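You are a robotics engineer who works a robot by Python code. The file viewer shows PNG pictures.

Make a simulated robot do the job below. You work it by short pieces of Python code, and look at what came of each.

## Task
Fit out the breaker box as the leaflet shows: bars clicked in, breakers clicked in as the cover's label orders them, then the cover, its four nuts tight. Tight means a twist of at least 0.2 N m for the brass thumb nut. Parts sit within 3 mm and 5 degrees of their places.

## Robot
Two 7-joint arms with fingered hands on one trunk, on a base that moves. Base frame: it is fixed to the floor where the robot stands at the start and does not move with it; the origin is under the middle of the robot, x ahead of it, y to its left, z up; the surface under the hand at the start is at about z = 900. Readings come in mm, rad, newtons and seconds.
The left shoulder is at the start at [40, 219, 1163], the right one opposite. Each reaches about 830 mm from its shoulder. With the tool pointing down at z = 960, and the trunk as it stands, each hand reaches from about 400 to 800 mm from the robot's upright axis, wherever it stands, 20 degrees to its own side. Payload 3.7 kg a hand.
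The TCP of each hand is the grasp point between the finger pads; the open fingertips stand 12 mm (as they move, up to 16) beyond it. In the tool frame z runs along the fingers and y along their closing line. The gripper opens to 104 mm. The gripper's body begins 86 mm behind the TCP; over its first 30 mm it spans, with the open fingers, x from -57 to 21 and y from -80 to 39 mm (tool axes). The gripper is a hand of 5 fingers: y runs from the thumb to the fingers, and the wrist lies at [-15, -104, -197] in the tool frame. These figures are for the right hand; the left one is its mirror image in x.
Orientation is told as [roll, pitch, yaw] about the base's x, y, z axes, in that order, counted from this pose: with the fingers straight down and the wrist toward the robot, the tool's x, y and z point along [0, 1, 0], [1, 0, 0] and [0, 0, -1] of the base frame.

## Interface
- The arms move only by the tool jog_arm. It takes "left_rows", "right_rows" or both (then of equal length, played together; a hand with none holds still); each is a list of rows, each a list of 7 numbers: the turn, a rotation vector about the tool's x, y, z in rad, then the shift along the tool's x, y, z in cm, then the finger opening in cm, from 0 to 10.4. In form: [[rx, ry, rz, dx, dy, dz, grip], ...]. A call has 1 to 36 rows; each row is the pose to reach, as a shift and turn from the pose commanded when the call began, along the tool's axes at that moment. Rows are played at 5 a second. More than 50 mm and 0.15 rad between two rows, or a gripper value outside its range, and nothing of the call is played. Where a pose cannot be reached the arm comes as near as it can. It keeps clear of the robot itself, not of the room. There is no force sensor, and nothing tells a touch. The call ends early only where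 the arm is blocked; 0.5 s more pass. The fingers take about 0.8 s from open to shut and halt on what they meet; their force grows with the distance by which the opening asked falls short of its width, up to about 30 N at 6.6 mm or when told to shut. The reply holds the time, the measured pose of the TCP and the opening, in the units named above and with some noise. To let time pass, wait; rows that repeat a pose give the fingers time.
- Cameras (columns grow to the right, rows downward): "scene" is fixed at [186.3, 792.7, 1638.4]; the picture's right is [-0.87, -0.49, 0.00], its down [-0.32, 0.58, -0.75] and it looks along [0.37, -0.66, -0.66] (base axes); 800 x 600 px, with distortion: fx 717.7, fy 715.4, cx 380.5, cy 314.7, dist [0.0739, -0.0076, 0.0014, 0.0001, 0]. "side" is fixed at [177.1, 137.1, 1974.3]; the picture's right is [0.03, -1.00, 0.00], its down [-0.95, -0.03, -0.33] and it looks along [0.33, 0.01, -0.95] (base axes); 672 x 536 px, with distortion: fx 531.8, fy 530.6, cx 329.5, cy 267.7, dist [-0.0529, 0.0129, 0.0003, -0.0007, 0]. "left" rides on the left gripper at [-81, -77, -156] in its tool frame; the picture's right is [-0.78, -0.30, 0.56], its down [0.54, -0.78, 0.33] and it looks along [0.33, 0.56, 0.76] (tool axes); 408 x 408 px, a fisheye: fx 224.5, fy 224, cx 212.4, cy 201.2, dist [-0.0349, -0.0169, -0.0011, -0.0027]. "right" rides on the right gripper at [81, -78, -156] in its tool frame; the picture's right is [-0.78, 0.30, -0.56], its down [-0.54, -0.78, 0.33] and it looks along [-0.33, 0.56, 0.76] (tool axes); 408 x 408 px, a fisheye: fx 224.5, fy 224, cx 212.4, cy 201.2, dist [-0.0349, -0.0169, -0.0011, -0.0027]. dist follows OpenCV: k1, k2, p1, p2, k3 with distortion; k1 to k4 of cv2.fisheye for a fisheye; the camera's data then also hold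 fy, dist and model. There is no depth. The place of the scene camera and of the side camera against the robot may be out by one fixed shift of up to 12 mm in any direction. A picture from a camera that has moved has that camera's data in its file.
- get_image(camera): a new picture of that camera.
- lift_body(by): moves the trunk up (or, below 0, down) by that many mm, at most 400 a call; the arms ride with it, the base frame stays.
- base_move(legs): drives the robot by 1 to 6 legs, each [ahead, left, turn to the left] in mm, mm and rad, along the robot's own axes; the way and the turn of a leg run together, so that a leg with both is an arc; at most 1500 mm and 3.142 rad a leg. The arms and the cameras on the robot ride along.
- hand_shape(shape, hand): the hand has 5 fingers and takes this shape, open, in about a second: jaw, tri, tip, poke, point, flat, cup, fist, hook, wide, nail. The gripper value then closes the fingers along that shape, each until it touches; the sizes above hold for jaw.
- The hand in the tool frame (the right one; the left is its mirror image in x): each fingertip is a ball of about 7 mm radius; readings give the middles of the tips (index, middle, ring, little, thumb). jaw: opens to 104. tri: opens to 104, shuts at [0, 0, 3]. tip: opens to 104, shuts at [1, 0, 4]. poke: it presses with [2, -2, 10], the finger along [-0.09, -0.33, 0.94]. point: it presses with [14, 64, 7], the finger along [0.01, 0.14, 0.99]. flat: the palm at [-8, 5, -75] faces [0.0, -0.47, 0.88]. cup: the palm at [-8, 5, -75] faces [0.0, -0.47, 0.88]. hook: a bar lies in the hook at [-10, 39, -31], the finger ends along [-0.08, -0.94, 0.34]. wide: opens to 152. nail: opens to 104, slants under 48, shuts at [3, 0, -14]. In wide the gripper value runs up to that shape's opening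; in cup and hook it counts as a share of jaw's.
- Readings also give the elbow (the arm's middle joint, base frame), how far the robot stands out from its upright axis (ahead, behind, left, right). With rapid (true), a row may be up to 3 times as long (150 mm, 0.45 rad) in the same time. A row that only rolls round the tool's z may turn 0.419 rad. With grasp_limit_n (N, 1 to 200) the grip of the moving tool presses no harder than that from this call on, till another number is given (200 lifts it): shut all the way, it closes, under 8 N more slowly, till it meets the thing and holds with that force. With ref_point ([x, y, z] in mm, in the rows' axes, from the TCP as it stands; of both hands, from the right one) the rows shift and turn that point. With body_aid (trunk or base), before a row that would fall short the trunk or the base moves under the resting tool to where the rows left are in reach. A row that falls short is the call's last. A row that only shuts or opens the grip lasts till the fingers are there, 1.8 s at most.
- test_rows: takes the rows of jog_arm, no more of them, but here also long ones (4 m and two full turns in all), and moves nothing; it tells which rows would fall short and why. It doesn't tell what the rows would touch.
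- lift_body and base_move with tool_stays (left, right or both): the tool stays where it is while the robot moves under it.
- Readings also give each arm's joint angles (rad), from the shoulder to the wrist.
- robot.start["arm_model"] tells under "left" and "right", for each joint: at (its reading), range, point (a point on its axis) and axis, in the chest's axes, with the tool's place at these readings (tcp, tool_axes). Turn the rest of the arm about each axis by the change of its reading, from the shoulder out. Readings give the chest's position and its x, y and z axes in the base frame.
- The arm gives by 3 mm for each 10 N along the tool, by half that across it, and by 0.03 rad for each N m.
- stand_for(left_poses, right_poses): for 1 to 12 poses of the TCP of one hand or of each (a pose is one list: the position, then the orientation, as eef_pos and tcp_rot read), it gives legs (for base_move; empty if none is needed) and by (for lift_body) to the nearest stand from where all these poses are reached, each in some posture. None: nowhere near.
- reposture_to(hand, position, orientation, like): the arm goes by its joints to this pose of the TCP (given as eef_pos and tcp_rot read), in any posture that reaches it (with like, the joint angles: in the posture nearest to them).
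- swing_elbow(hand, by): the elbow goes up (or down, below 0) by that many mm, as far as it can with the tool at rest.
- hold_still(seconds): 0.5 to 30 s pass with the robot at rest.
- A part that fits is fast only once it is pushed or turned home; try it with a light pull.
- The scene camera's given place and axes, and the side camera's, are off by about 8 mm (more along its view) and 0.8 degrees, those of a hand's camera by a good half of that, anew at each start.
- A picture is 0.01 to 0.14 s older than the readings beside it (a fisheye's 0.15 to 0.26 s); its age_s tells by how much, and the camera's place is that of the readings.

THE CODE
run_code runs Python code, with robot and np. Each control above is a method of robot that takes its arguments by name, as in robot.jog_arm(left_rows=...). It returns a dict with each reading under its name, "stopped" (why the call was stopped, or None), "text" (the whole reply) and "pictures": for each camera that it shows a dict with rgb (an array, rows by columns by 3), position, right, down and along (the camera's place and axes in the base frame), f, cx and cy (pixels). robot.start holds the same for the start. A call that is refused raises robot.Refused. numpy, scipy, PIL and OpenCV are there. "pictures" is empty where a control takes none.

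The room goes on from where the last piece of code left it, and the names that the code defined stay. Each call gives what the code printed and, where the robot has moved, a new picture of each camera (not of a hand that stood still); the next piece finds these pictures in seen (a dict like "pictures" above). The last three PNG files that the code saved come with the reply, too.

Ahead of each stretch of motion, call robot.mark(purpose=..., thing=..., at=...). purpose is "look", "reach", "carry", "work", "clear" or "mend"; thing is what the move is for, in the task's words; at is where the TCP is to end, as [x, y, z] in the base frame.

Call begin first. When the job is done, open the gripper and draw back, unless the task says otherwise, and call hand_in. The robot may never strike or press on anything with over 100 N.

Request:
begin()

```text
The code runs in /workdir/runs/start0.
t: 0.0
left_eef_pos: [351.6, 295.9, 1185.7]
left_tcp_rot: [0.0, 0.001, 0.001]
left_grip_width: 103.6
left_shape: jaw
left_fingertips: [[-6.0, 58.2, 2.5], [10.5, 58.9, 4.1], [28.3, 60.2, 0.6], [42.3, 57.7, -18.6], [-0.1, -58.7, 2.2]]
left_joint angles: [0.112, 1.997, 0.553, 2.192, 1.857, -1.346, 0.813]
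left_elbow: [41.5, 503.3, 1307.6]
right_eef_pos: [425.0, 2.3, 1248.8]
right_tcp_rot: [-0.002, 0.0, 0.001]
right_grip_width: 103.7
right_shape: jaw
right_fingertips: [[5.8, 58.6, 3.5], [-10.4, 58.7, 3.8], [-28.2, 59.2, 0.0], [-42.6, 57.2, -19.2], [0.2, -58.6, 2.1]]
right_joint angles: [2.241, 0.291, -1.419, 1.628, -1.538, 1.728, -1.799]
right_elbow: [281.6, -289.4, 1358.2]
trunk travel left (down, up): [-400.0, 71.0]
robot x, y, heading: [-1.2, 0.1, -0.002]
stands out: [502.0, 344.0, 583.0, 352.0]
chest position: [0.9, 2.1, 1162.1]
chest axes: [[1.0, 0.0, -0.0011], [0.0, 1.0, -0.0015], [0.0011, 0.0015, 1.0]]
at 0 s; pictures: scene, right, left, side
```

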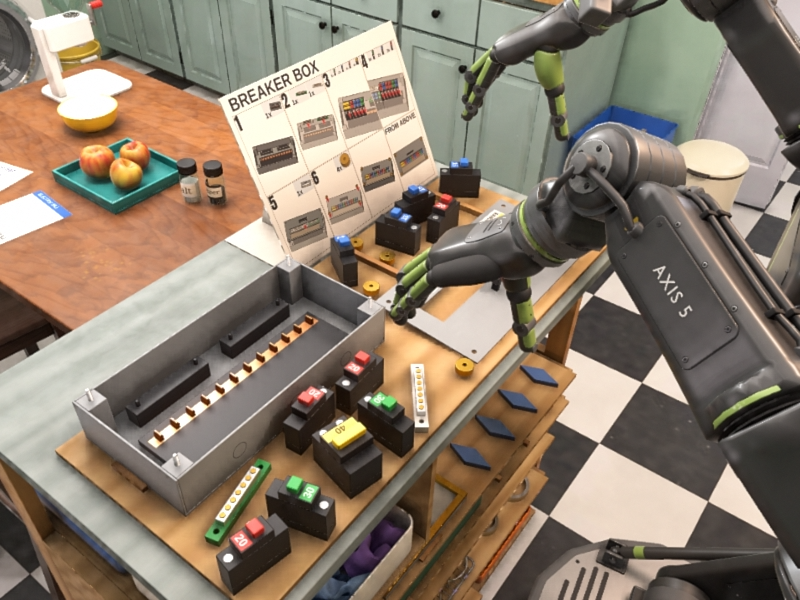

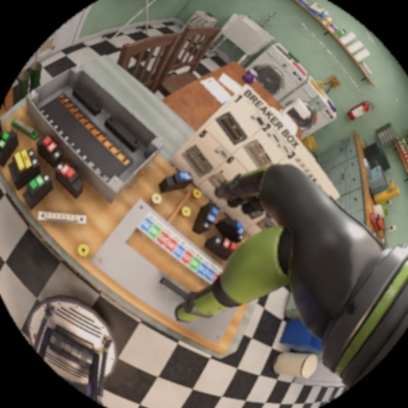

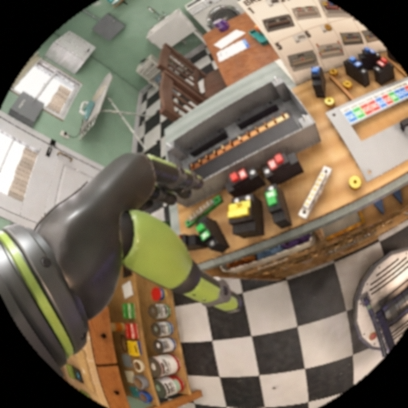

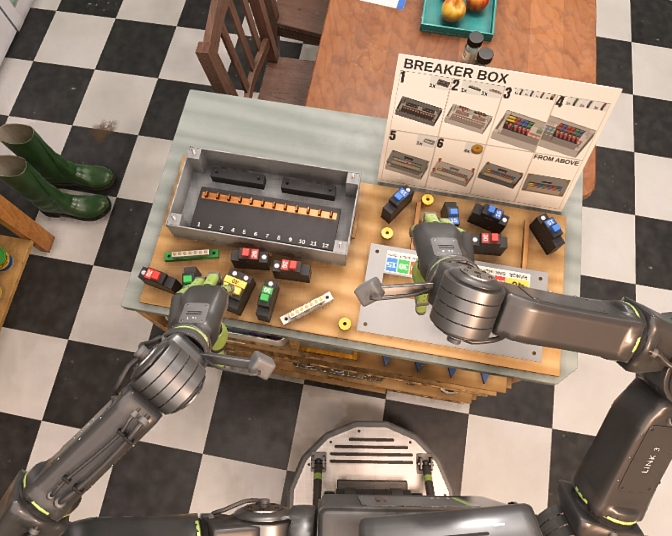

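```python
import numpy as np, cv2, json
from PIL import Image
print(robot.start.keys())
for k,v in robot.start['pictures'].items():
    print(k,{a:(b if a!='rgb' else b.shape) for a,b in v.items()})
print(robot.start['text'])
print(json.dumps(robot.start['arm_model']))
def crop(img,x0,y0,x1,y1,s,name):
    im=Image.fromarray(img[y0:y1,x0:x1]).resize((int((x1-x0)*s),int((y1-y0)*s)),Image.LANCZOS); im.save(name)
P=robot.start['pictures']
crop(P['scene']['rgb'],210,10,450,270,4.5,'a.png')
crop(P['side']['rgb'],370,45,630,215,5,'b.png')
crop(P['side']['rgb'],120,135,370,345,5,'c.png')
```

```text
dict_keys(['stopped', 'text', 't', 'left_eef_pos', 'left_tcp_rot', 'left_grip_width', 'left_shape', 'left_fingertips', 'left_joint angles', 'left_elbow', 'right_eef_pos', 'right_tcp_rot', 'right_grip_width', 'right_shape', 'right_fingertips', 'right_joint angles', 'right_elbow', 'trunk travel left (down, up)', 'robot x, y, heading', 'stands out', 'chest position', 'chest axes', 'pictures', 'arm_model'])
scene {'position': array([ 186.3,  792.7, 1638.4]), 'right': array([-0.8733, -0.4871,  0.    ]), 'down': array([-0.3218,  0.577 , -0.7507]), 'along': array([ 0.3657, -0.6556, -0.6607]), 'f': 717.7, 'cx': 380.5, 'cy': 314.7, 'fy': 715.4, 'dist': array([ 0.0739, -0.0076,  0.0014,  0.0001,  0.    ]), 'model': 'radial', 'age_s': 0.134, 'rgb': (600, 800, 3)}
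right {'position': array([ 348.4,   83.7, 1404.7]), 'right': array([ 0.298 , -0.7753,  0.5568]), 'down': array([-0.7768, -0.536 , -0.3307]), 'along': array([ 0.5548, -0.3339, -0.762 ]), 'f': 224.5, 'cx': 212.4, 'cy': 201.2, 'fy': 224.0, 'dist': array([-0.0349, -0.0169, -0.0011, -0.0027]), 'model': 'fisheye', 'age_s': 0.178, 'rgb': (408, 408, 3)}
left {'position': array([ 273.3,  216.5, 1341.3]), 'right': array([-0.2945, -0.7778, -0.5553]), 'down': array([-0.7783,  0.5323, -0.3329]), 'along': array([ 0.5546,  0.3343, -0.762 ]), 'f': 224.5, 'cx': 212.4, 'cy': 201.2, 'fy': 224.0, 'dist': array([-0.0349, -0.0169, -0.0011, -0.0027]), 'model': 'fisheye', 'age_s': 0.187, 'rgb': (408, 408, 3)}
side {'position': array([ 177.1,  137.1, 1974.3]), 'right': array([ 0.027 , -0.9996,  0.    ]), 'down': array([-0.9453, -0.0255, -0.3252]), 'along': array([ 0.325 ,  0.0088, -0.9457]), 'f': 531.8, 'cx': 329.5, 'cy': 267.7, 'fy': 530.6, 'dist': array([-0.0529,  0.0129,  0.0003, -0.0007,  0.    ]), 'model': 'radial', 'age_s': 0.121, 'rgb': (536, 672, 3)}
t: 0.0
left_eef_pos: [351.6, 295.9, 1185.7]
left_tcp_rot: [0.0, 0.001, 0.001]
left_grip_width: 103.6
left_shape: jaw
left_fingertips: [[-6.0, 58.2, 2.5], [10.5, 58.9, 4.1], [28.3, 60.2, 0.6], [42.3, 57.7, -18.6], [-0.1, -58.7, 2.2]]
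left_joint angles: [0.112, 1.997, 0.553, 2.192, 1.857, -1.346, 0.813]
left_elbow: [41.5, 503.3, 1307.6]
right_eef_pos: [425.0, 2.3, 1248.8]
right_tcp_rot: [-0.002, 0.0, 0.001]
right_grip_width: 103.7
right_shape: jaw
right_fingertips: [[5.8, 58.6, 3.5], [-10.4, 58.7, 3.8], [-28.2, 59.2, 0.0], [-42.6, 57.2, -19.2], [0.2, -58.6, 2.1]]
right_joint angles: [2.241, 0.291, -1.419, 1.628, -1.538, 1.728, -1.799]
right_elbow: [281.6, -289.4, 1358.2]
trunk travel left (down, up): [-400.0, 71.0]
robot x, y, heading: [-1.2, 0.1, -0.002]
stands out: [502.0, 344.0, 583.0, 352.0]
chest position: [0.9, 2.1, 1162.1]
chest axes: [[1.0, 0.0, -0.0011], [0.0, 1.0, -0.0015], [0.0011, 0.0015, 1.0]]
{"left": {"at": [0.11205, 1.99613, 0.55327, 2.19283, 1.85773, -1.34513, 0.8128], "range": [[-1.15192, 2.96706], [-0.40143, 2.56563], [-2.56563, 2.56563], [0.03491, 2.51327], [-2.86234, 2.86234], [-2.00713, 2.00713], [-3.00197, 3.00197]], "point": [[38.8, 148.9, 0.8], [38.8, 217.4, 1.0], [34.3, 304.0, 40.1], [39.8, 501.8, 142.9], [111.1, 447.8, 177.2], [244.5, 307.0, 222.0], [277.7, 307.1, 178.1]], "axis": [[0.0, -1.0, -0.0015], [0.9936, -0.0002, 0.1129], [0.0466, -0.9103, -0.4113], [0.6096, 0.3521, -0.7102], [-0.6702, 0.7073, -0.2246], [-0.5785, -0.6875, -0.4389], [-0.603, -0.0018, 0.7977]], "slides": [false, false, false, false, false, false, false], "tcp": [349.3, 292.4, 24.9], "tool_axes": [[-0.0012, 1.0, 0.0013], [1.0, 0.0012, 0.0015], [0.0015, 0.0013, -1.0]]}, "right": {"at": [2.24118, 0.29164, -1.41825, 1.62857, -1.53676, 1.7277, -1.80013], "range": [[-1.15192, 2.96706], [-0.40143, 2.56563], [-2.56563, 2.56563], [0.03491, 2.51327], [-2.86234, 2.86234], [-2.00713, 2.00713], [-3.00197, 3.00197]], "point": [[38.8, -152.3, 0.4], [38.8, -220.9, 0.3], [110.1, -248.3, 57.0], [279.2, -293.4, 195.1], [302.2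, -208.0, 231.9], [319.0, -16.6, 284.1], [352.2, -16.5, 240.2]], "axis": [[0.0, -1.0, -0.0015], [0.6221, 0.0012, -0.7829], [0.7499, -0.2884, 0.5954], [-0.6491, -0.1466, 0.7465], [0.0845, 0.9613, 0.2622], [-0.7776, 0.2282, -0.5859], [0.6022, 0.0023, -0.7983]], "slides": [false, false, false, false, false, false, false], "tcp": [423.6, -1.1, 87.0], "tool_axes": [[-0.0008, 1.0, 0.0023], [1.0, 0.0008, 0.0005], [0.0005, 0.0023, -1.0]]}}
at 0 s; pictures: a.png, b.png, c.png
```

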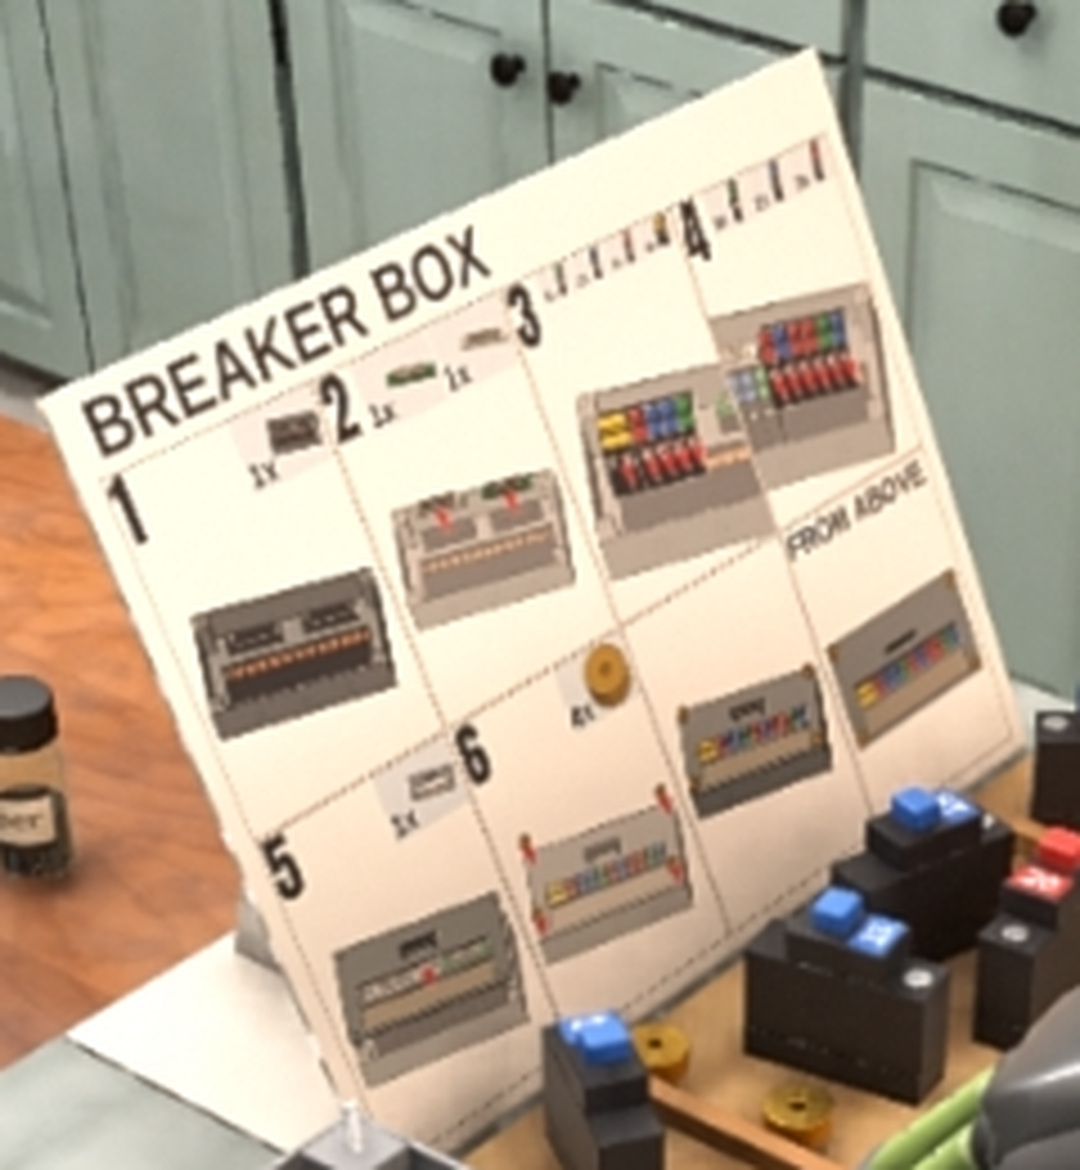

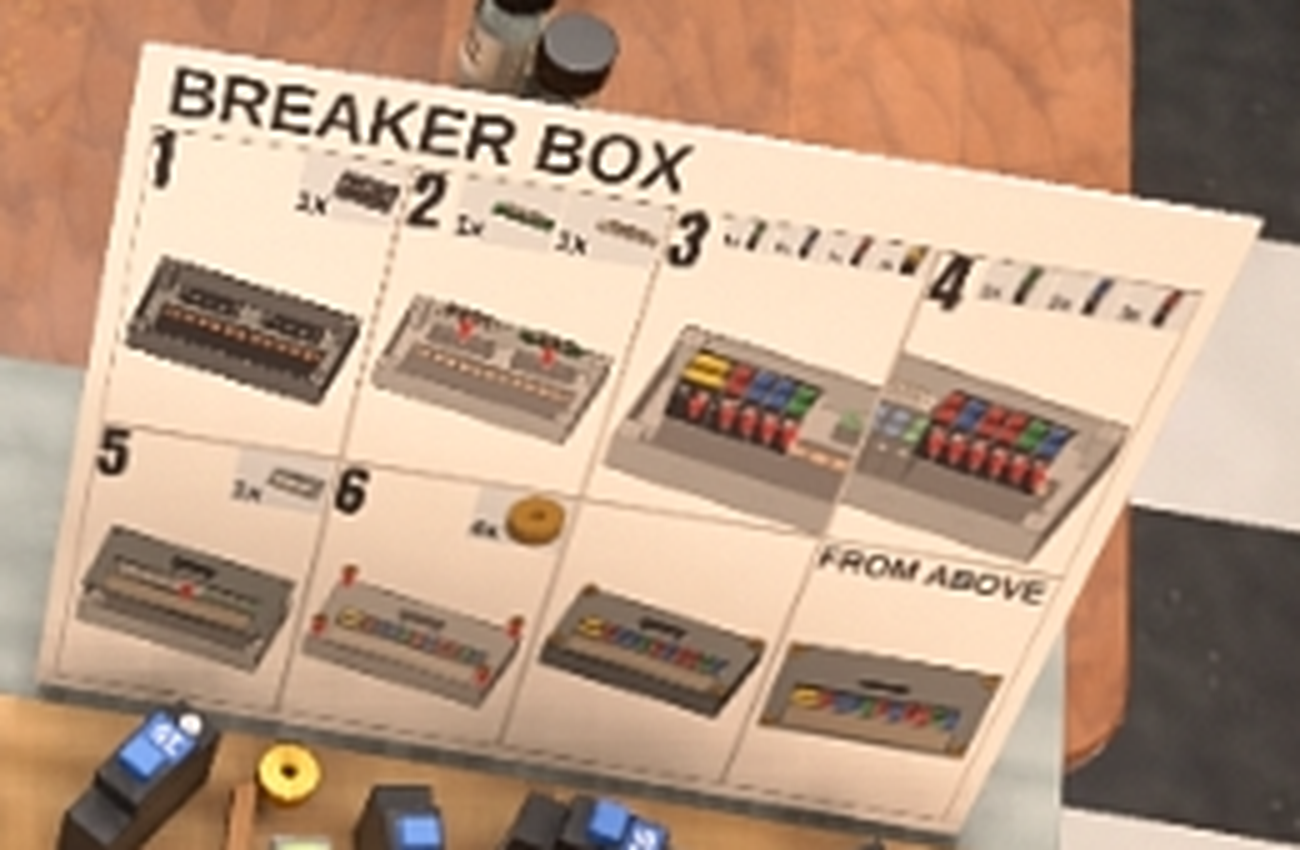

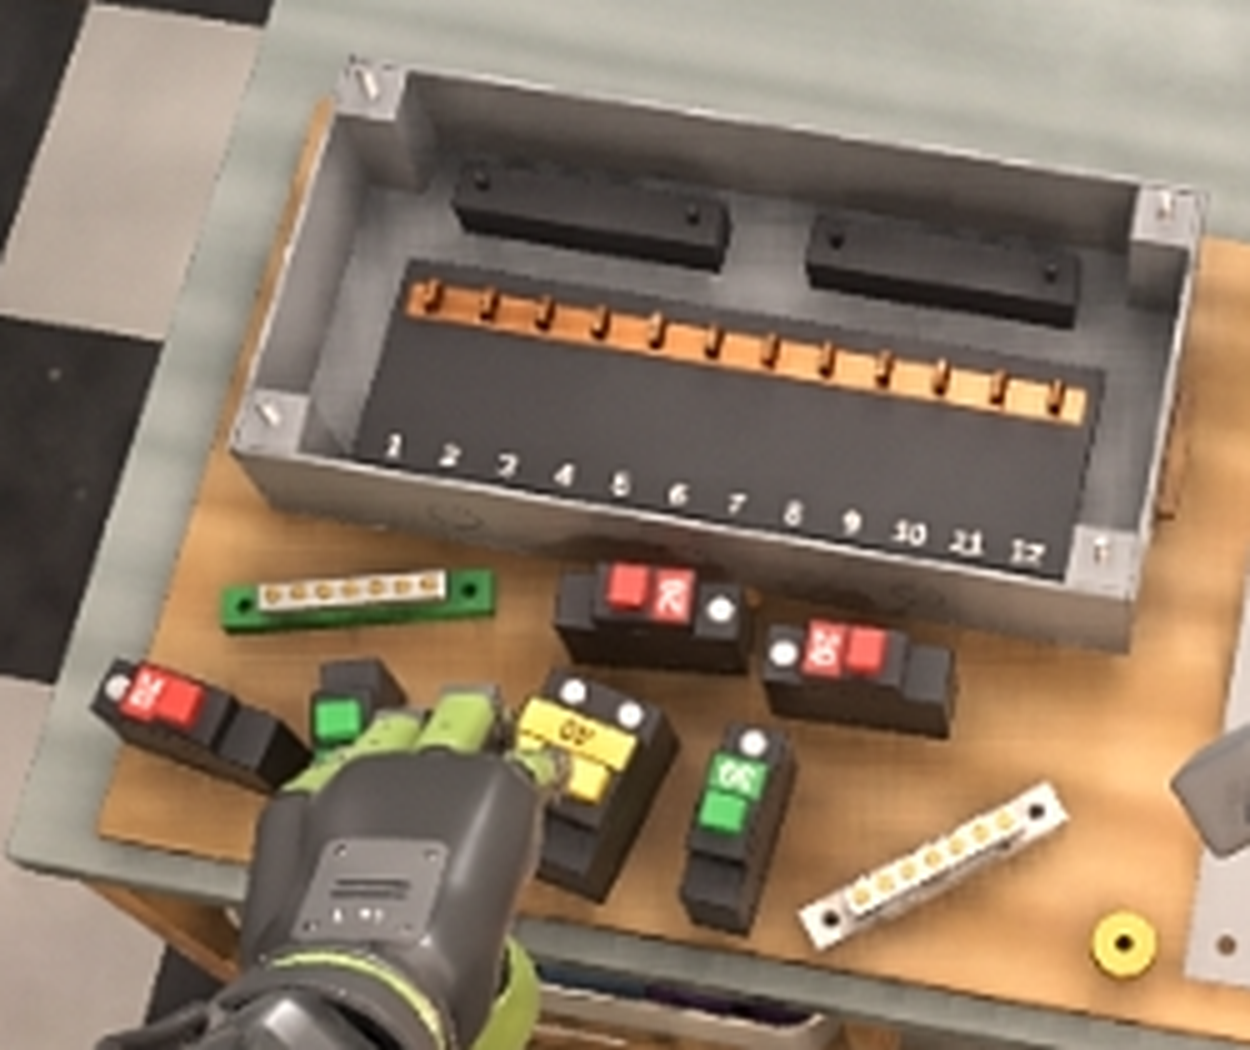

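```python
import time
def getpic(cam):
    r=robot.get_image(camera=cam)
    return r['pictures'][cam]
t0=time.time()
def avg(cam,n=8):
    ps=[getpic(cam) for i in range(n)]
    p=dict(ps[-1]); p['rgb']=np.clip(np.mean([q['rgb'].astype(float) for q in ps],0)+.5,0,255).astype(np.uint8)
    for k in ['position','right','down','along']: p[k]=np.mean([q[k] for q in ps],0)
    return p
A0={c:avg(c,8) for c in ['scene','side','left','right']}
print(time.time()-t0)
crop(A0['side']['rgb'],340,170,600,390,5,'a.png')
crop(A0['right']['rgb'],70,130,290,350,5,'b.png')
crop(A0['left']['rgb'],150,0,408,260,4.5,'c.png')
import os; print(os.getcwd())
```

```text
28.33452606201172
/workdir/runs/start0
at 0 s; pictures: a.png, b.png, c.png
```

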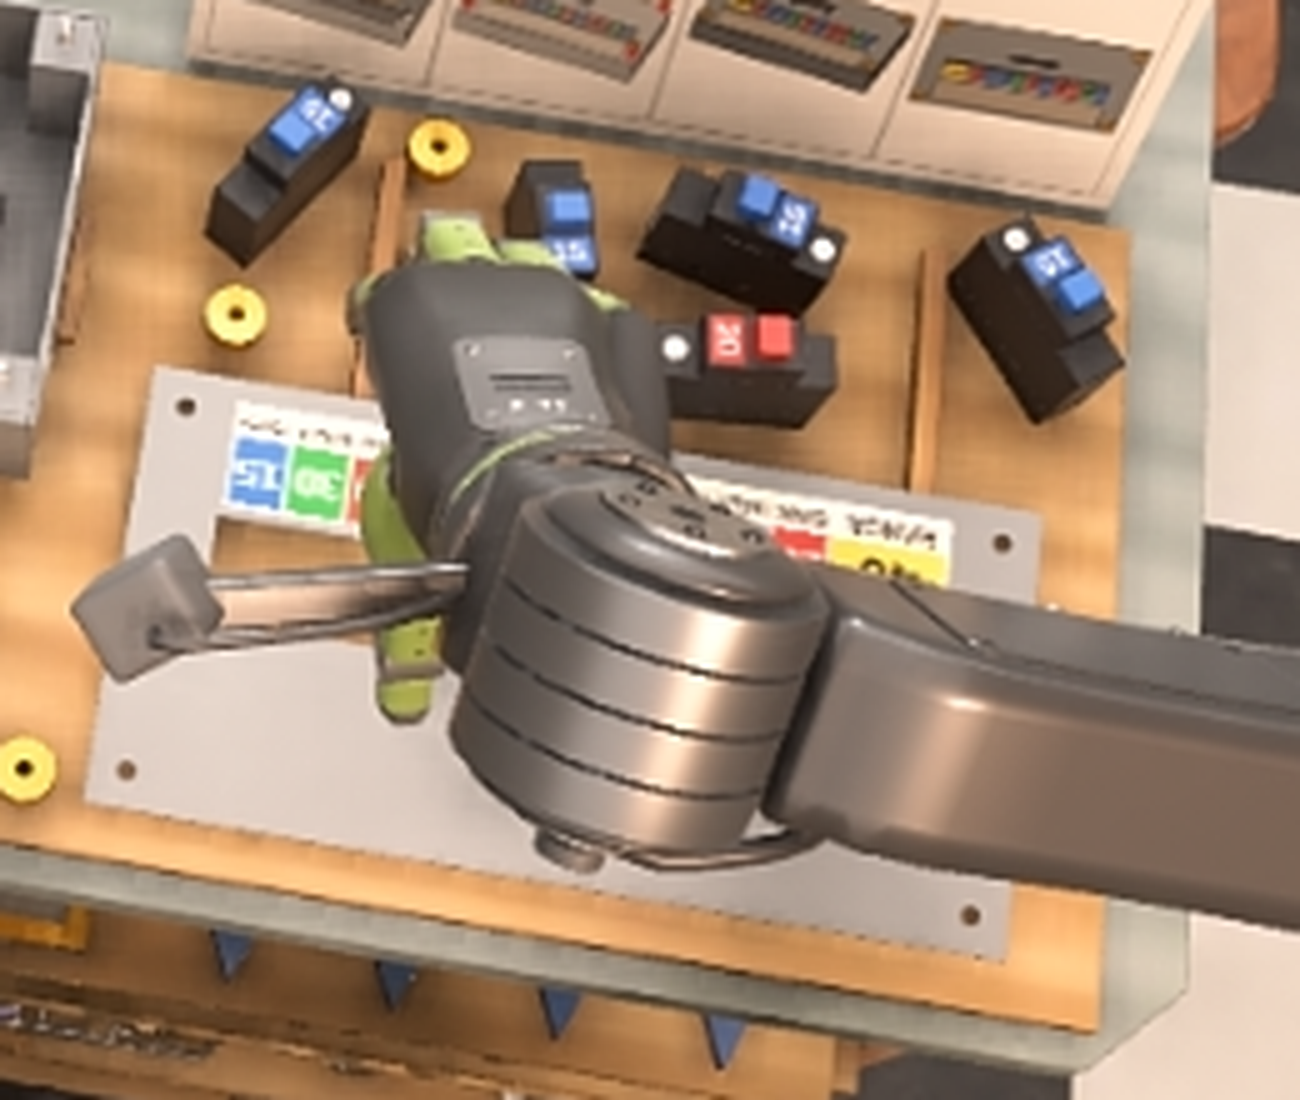

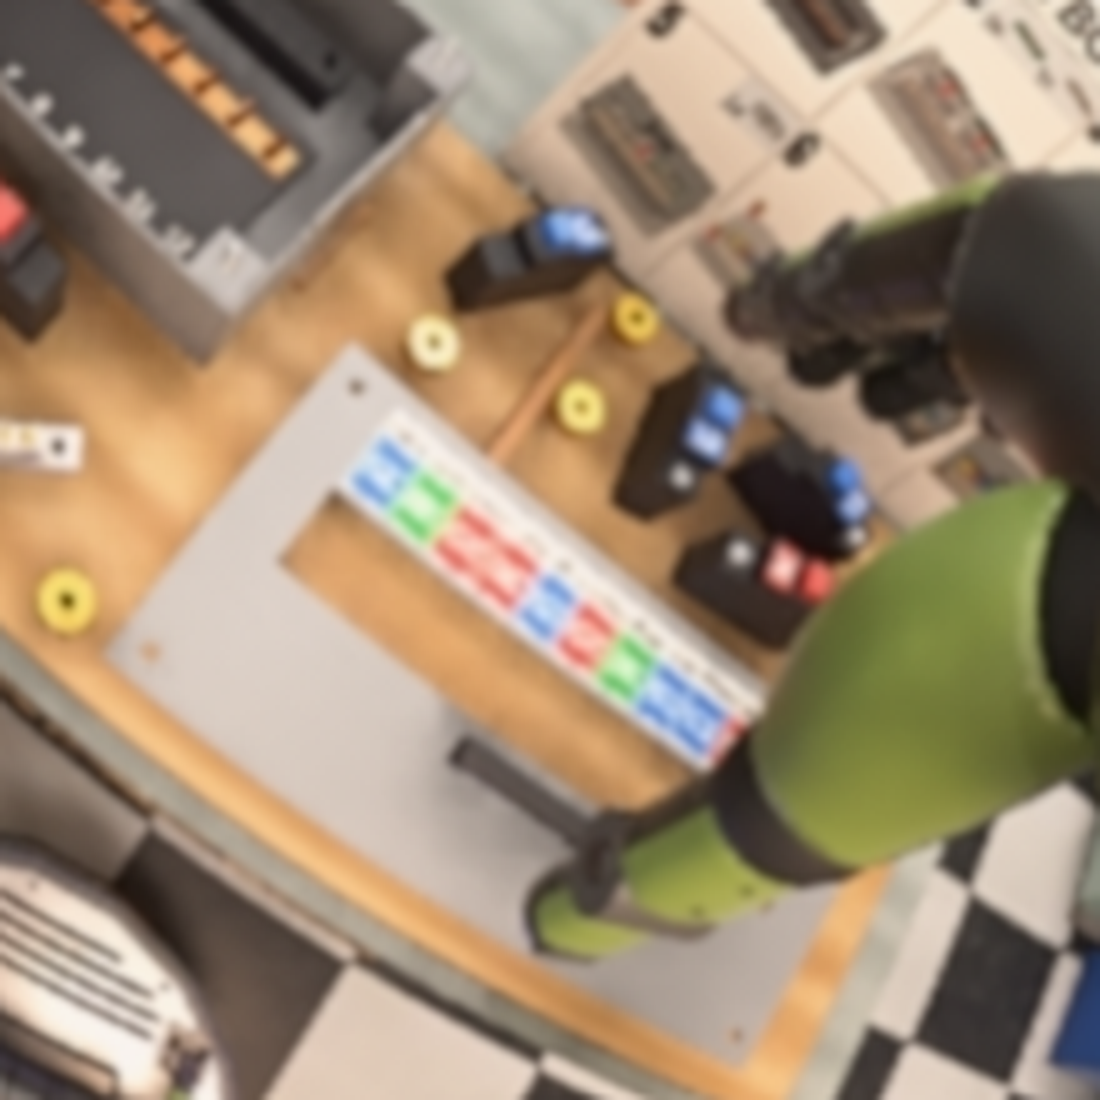

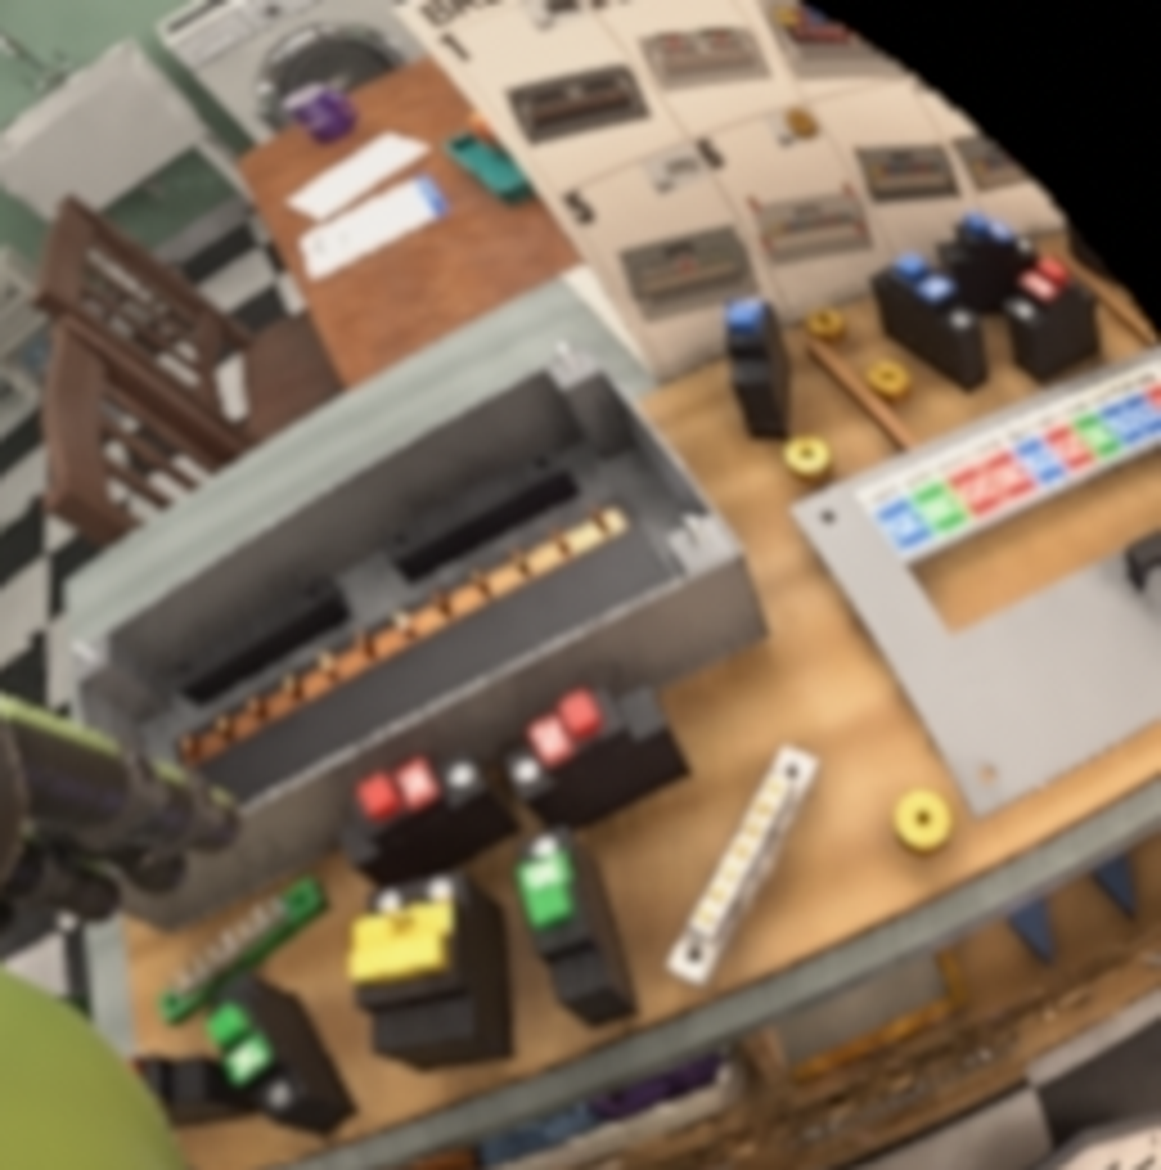

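```python
lib=r'''
import numpy as np, cv2, time, pickle
from PIL import Image, ImageDraw
from scipy.spatial.transform import Rotation as Rot
from scipy.optimize import least_squares
R0=np.array([[0,1,0],[1,0,0],[0,0,-1.]]).T
def rpy2R(rpy): return Rot.from_euler('xyz',rpy).as_matrix()@R0
def R2rpy(R): return Rot.from_matrix(R@R0.T).as_euler('xyz')
def Rz(a): return Rot.from_euler('z',a).as_matrix()
def Rx(a): return Rot.from_euler('x',a).as_matrix()
def Ry(a): return Rot.from_euler('y',a).as_matrix()
def rv(v): return Rot.from_rotvec(v).as_matrix()
def orth(M):
    U,S,V=np.linalg.svd(M); return U@V
class Cam:
    def __init__(s,p,pos=None,R=None):
        s.p=p; s.pos=np.array(p['position'],float) if pos is None else np.array(pos,float)
        s.R=orth(np.array([p['right'],p['down'],p['along']]).T) if R is None else R
        s.fx,s.fy,s.cx,s.cy=p['f'],p['fy'],p['cx'],p['cy']; s.d=np.array(p['dist']); s.fish=p['model']=='fisheye'
        s.rgb=p.get('rgb')
    def proj(s,X):
        X=np.asarray(X,float); Y=(X-s.pos)@s.R
        if s.fish:
            r=np.hypot(Y[...,0],Y[...,1])+1e-12; th=np.arctan2(r,Y[...,2]); k=s.d
            t=th*(1+k[0]*th**2+k[1]*th**4+k[2]*th**6+k[3]*th**8)
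            x=Y[...,0]/r*t; y=Y[...,1]/r*t
        else:
            a=Y[...,0]/Y[...,2]; b=Y[...,1]/Y[...,2]; r2=a*a+b*b; k1,k2,p1,p2,k3=s.d
            f=1+k1*r2+k2*r2**2+k3*r2**3
            x=a*f+2*p1*a*b+p2*(r2+2*a*a); y=b*f+p1*(r2+2*b*b)+2*p2*a*b
        return np.stack([s.fx*x+s.cx,s.fy*y+s.cy],-1)
    def ray(s,uv):
        uv=np.asarray(uv,float); x=(uv[...,0]-s.cx)/s.fx; y=(uv[...,1]-s.cy)/s.fy
        if s.fish:
            t=np.hypot(x,y)+1e-12; th=t.copy() if hasattr(t,'copy') else t; k=s.d
            for i in range(12):
                f=th*(1+k[0]*th**2+k[1]*th**4+k[2]*th**6+k[3]*th**8)-t
                df=1+3*k[0]*th**2+5*k[1]*th**4+7*k[2]*th**6+9*k[3]*th**8
                th=np.clip(th-f/np.maximum(df,.2),0,1.6)
            D=np.stack([x/t*np.sin(th),y/t*np.sin(th),np.cos(th)],-1)
        else:
            a,b=x,y; k1,k2,p1,p2,k3=s.d
            for i in range(15):
                r2=a*a+b*b; f=1+k1*r2+k2*r2**2+k3*r2**3
                a,b=(x-2*p1*a*b-p2*(r2+2*a*a))/f,(y-p1*(r2+2*b*b)-2*p2*a*b)/f
            D=np.stack([a,b,np.ones_like(a)],-1); D=D/np.linalg.norm(D,axis=-1,keepdims=True)
        return D@s.R.T
    def onz(s,uv,z):
        d=s.ray(uv); return s.pos+d*((z-s.pos[2])/d[...,2])[...,None]
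def tri(obs):
    A=np.zeros((3,3)); b=np.zeros(3)
    for c,uv in obs:
        d=c.ray(uv); M=np.eye(3)-np.outer(d,d); A+=M; b+=M@c.pos
    X=np.linalg.solve(A,b)
    r=least_squares(lambda X:np.concatenate([c.proj(X)-uv for c,uv in obs]),X)
    return r.x,r.fun
def zoom(img,x0,y0,x1,y1,s,name=None,grid=10,pts=None,lines=None,gamma=1.0):
    x0,y0,x1,y1=int(x0),int(y0),int(x1),int(y1)
    M=np.array([[s,0,-(x0-.5)*s-.5],[0,s,-(y0-.5)*s-.5]],float)
    im=cv2.warpAffine(img,M,(int((x1-x0)*s),int((y1-y0)*s)),flags=cv2.INTER_CUBIC)
    if gamma!=1: im=(255*(im/255.)**gamma).astype(np.uint8)
    im=np.ascontiguousarray(im)
    f=lambda p:(int(round(((p[0]-x0+.5)*s-.5)*16)),int(round(((p[1]-y0+.5)*s-.5)*16)))
    if grid:
        for x in range((x0//grid+1)*grid,x1,grid):
            u=int((x-x0+.5)*s); cv2.line(im,(u,0),(u,8),(255,0,255),1); cv2.putText(im,str(x),(u-12,20),0,.35,(255,0,255),1,cv2.LINE_AA)
        for y in range((y0//grid+1)*grid,y1,grid):
            u=int((y-y0+.5)*s); cv2.line(im,(0,u),(8,u),(255,0,255),1); cv2.putText(im,str(y),(10,u+4),0,.35,(255,0,255),1,cv2.LINE_AA)
    if lines is not None:
        for L in lines:
            col=(0,255,255)
            if isinstance(L,tuple): L,col=L
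            for a,b in zip(L[:-1],L[1:]):
                if np.all(np.abs([a,b])<5000): cv2.line(im,f(a),f(b),col,1,cv2.LINE_AA,4)
    if pts is not None:
        it=pts.items() if isinstance(pts,dict) else [('',p) for p in pts]
        for k,p in it:
            if not np.all(np.abs(p)<5000): continue
            q=f(p); cv2.circle(im,q,40,(255,0,255),1,cv2.LINE_AA,4)
            if k!='': cv2.putText(im,str(k),(q[0]//16+5,q[1]//16-5),0,.4,(0,255,255),1,cv2.LINE_AA)
    if name: Image.fromarray(im).save(name)
    return im
'''
open('lib.py','w').write(lib); exec(lib)
np.set_printoptions(precision=2,suppress=True,linewidth=160)
zoom(A0['scene']['rgb'],60,330,280,520,6,'a.png',gamma=.7)
zoom(A0['scene']['rgb'],190,340,430,600,5,'b.png',gamma=.7)
zoom(A0['scene']['rgb'],200,220,420,400,6,'c.png',gamma=.7)
```

```text
at 0 s; pictures: a.png, b.png, c.png
```

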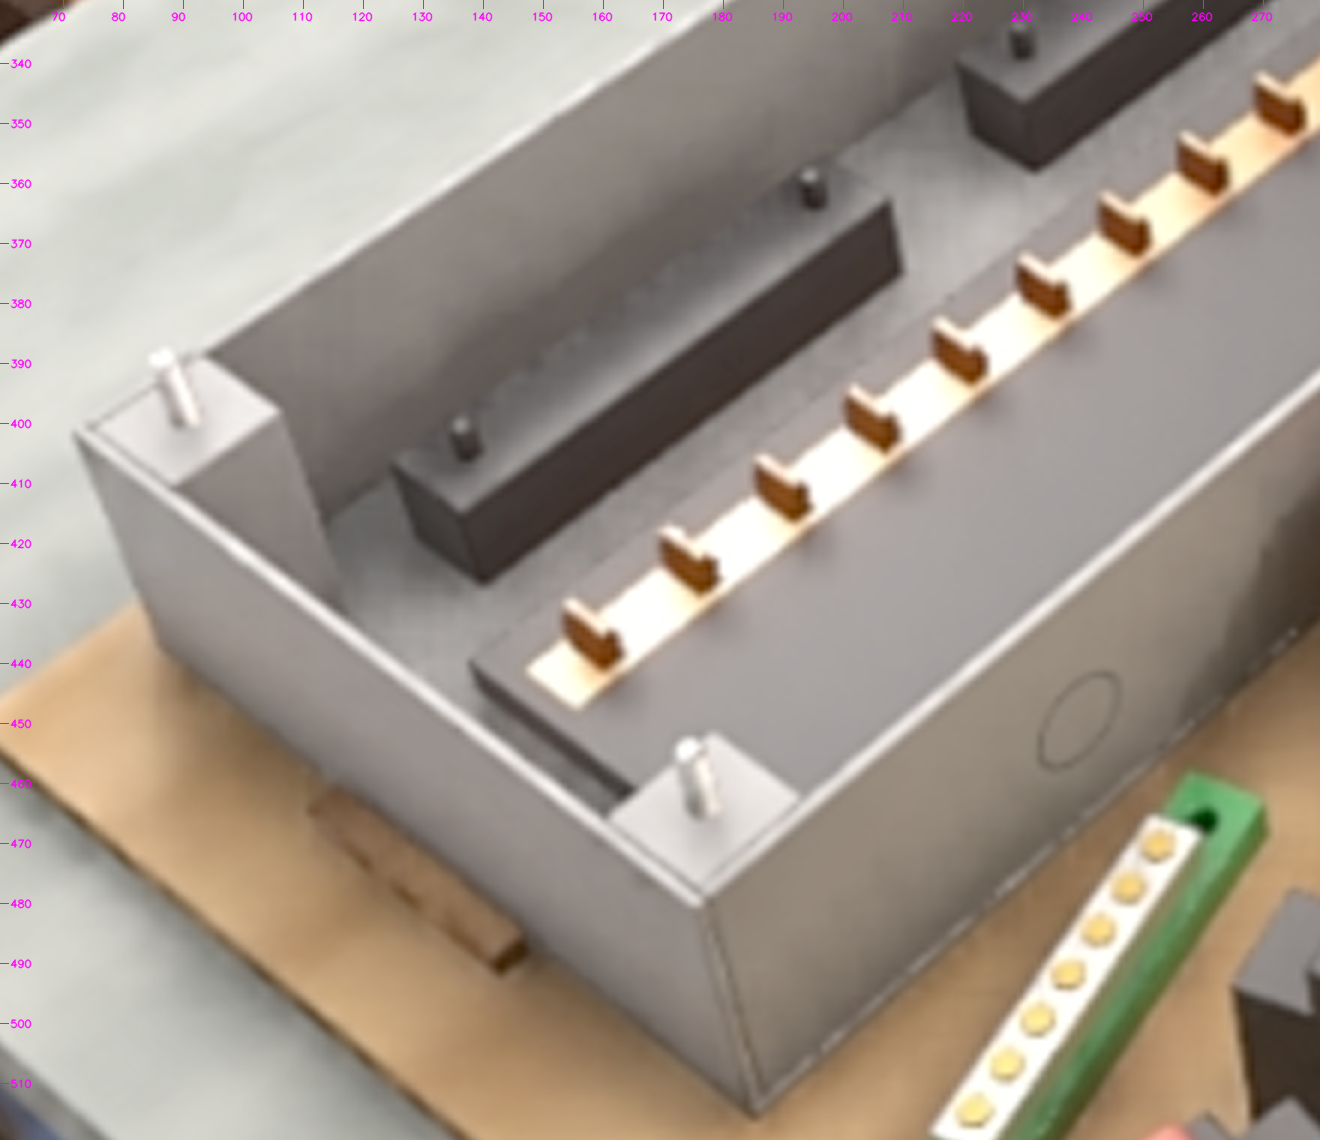

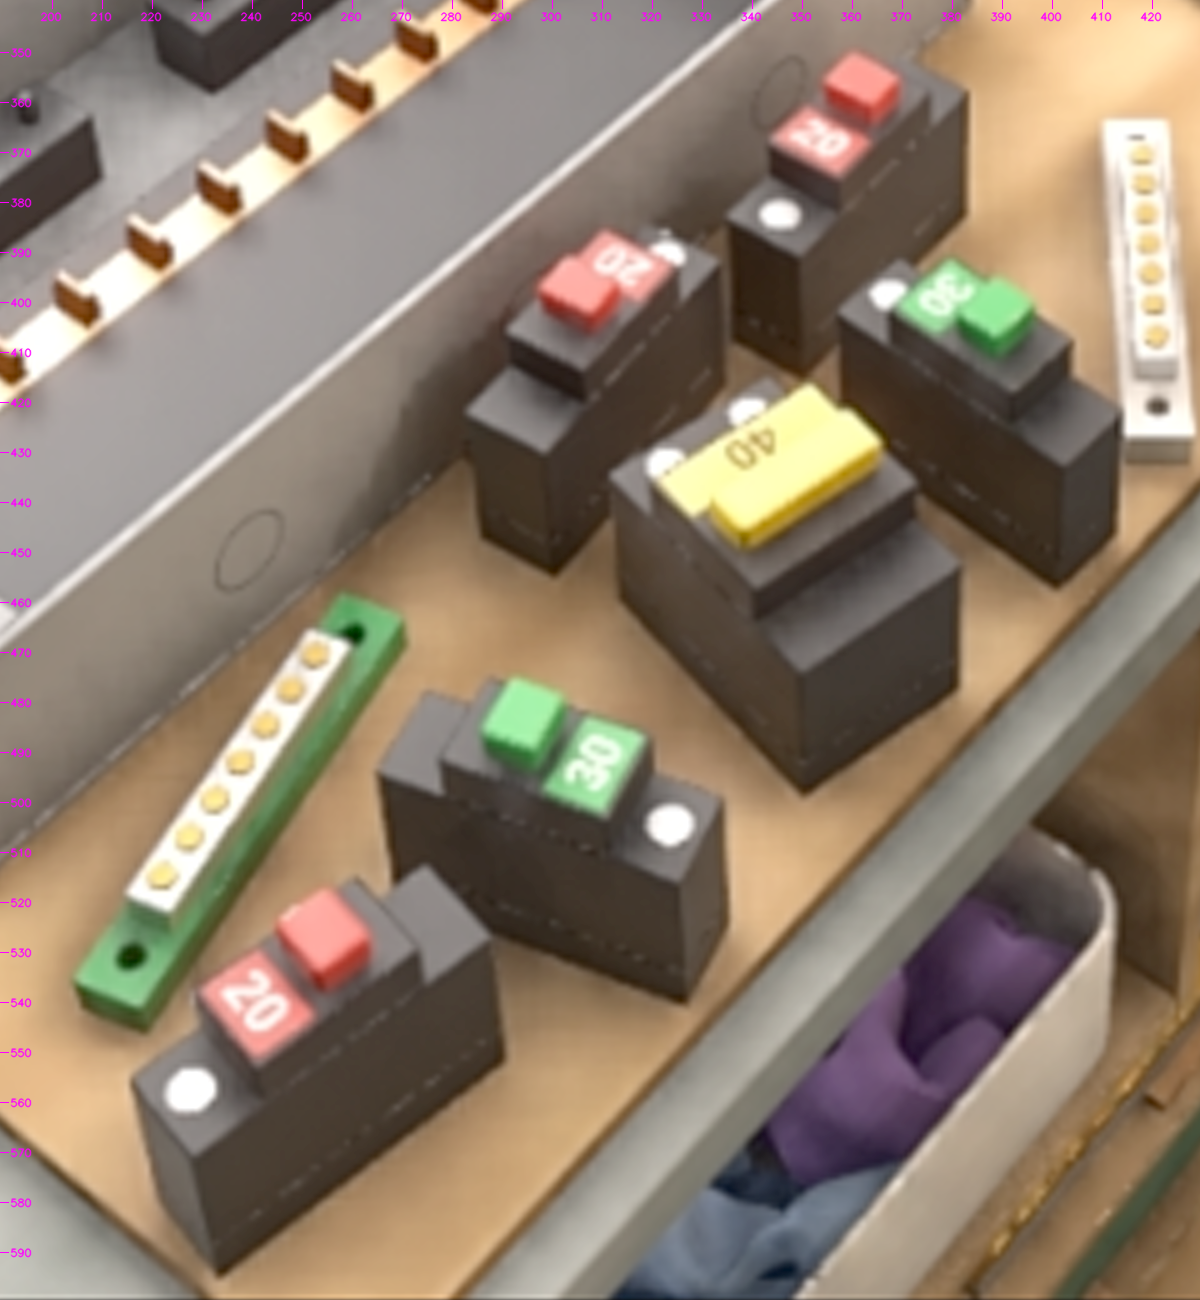

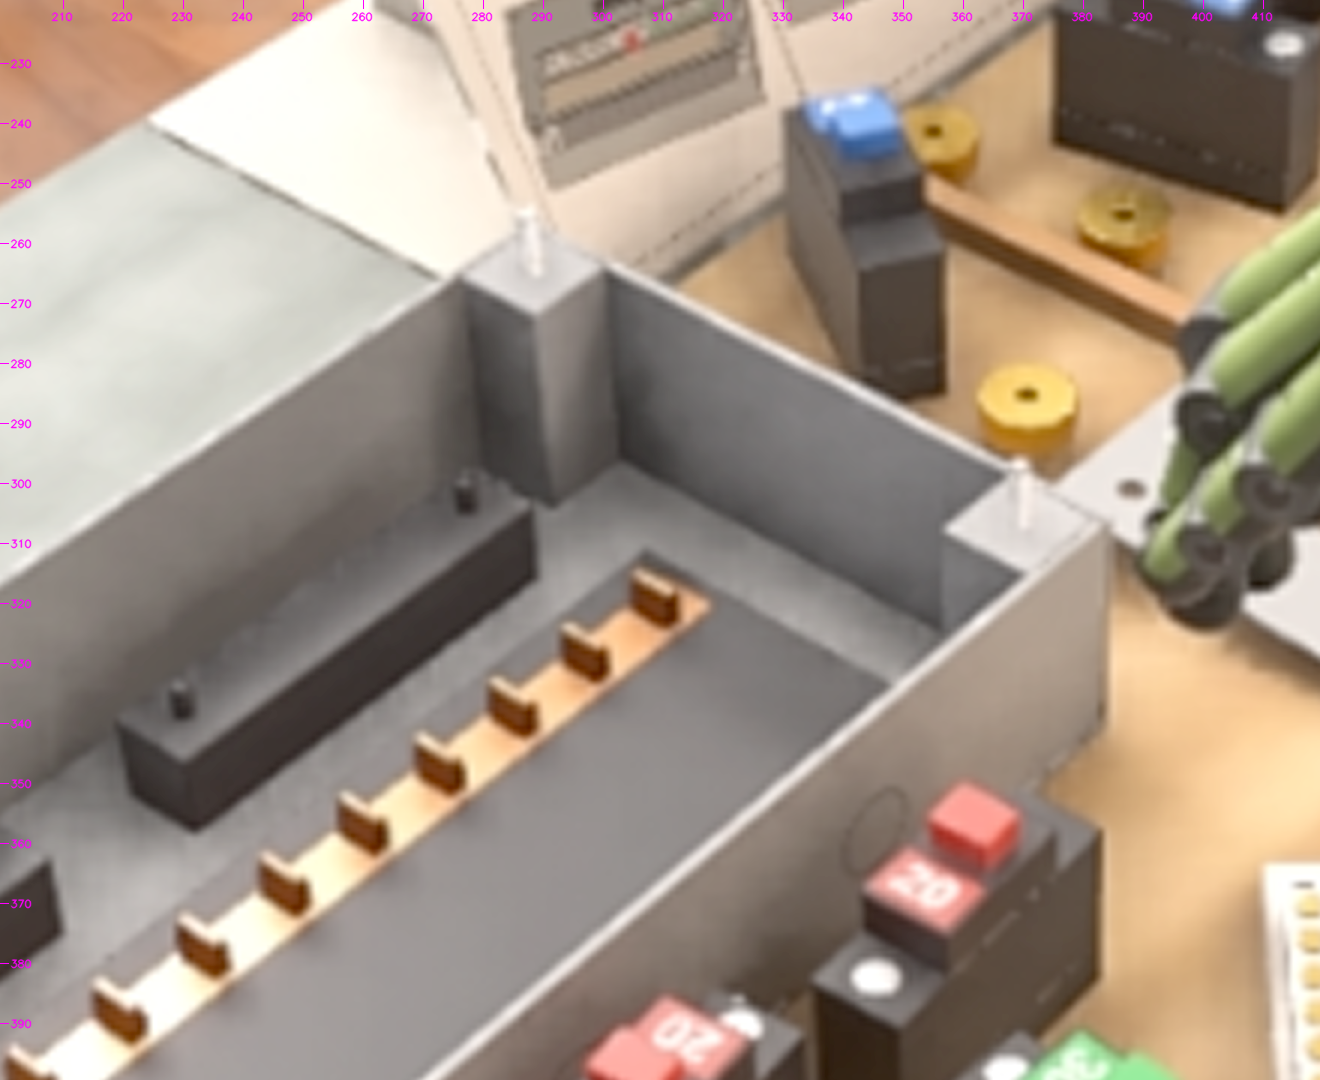

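```python
zoom(A0['side']['rgb'],155,140,275,260,10,'a.png',gamma=.7)
zoom(A0['side']['rgb'],260,155,380,275,10,'b.png',gamma=.7)
zoom(A0['side']['rgb'],130,235,370,345,6,'c.png',gamma=.7)
```

```text
at 0 s; pictures: a.png, b.png, c.png
```

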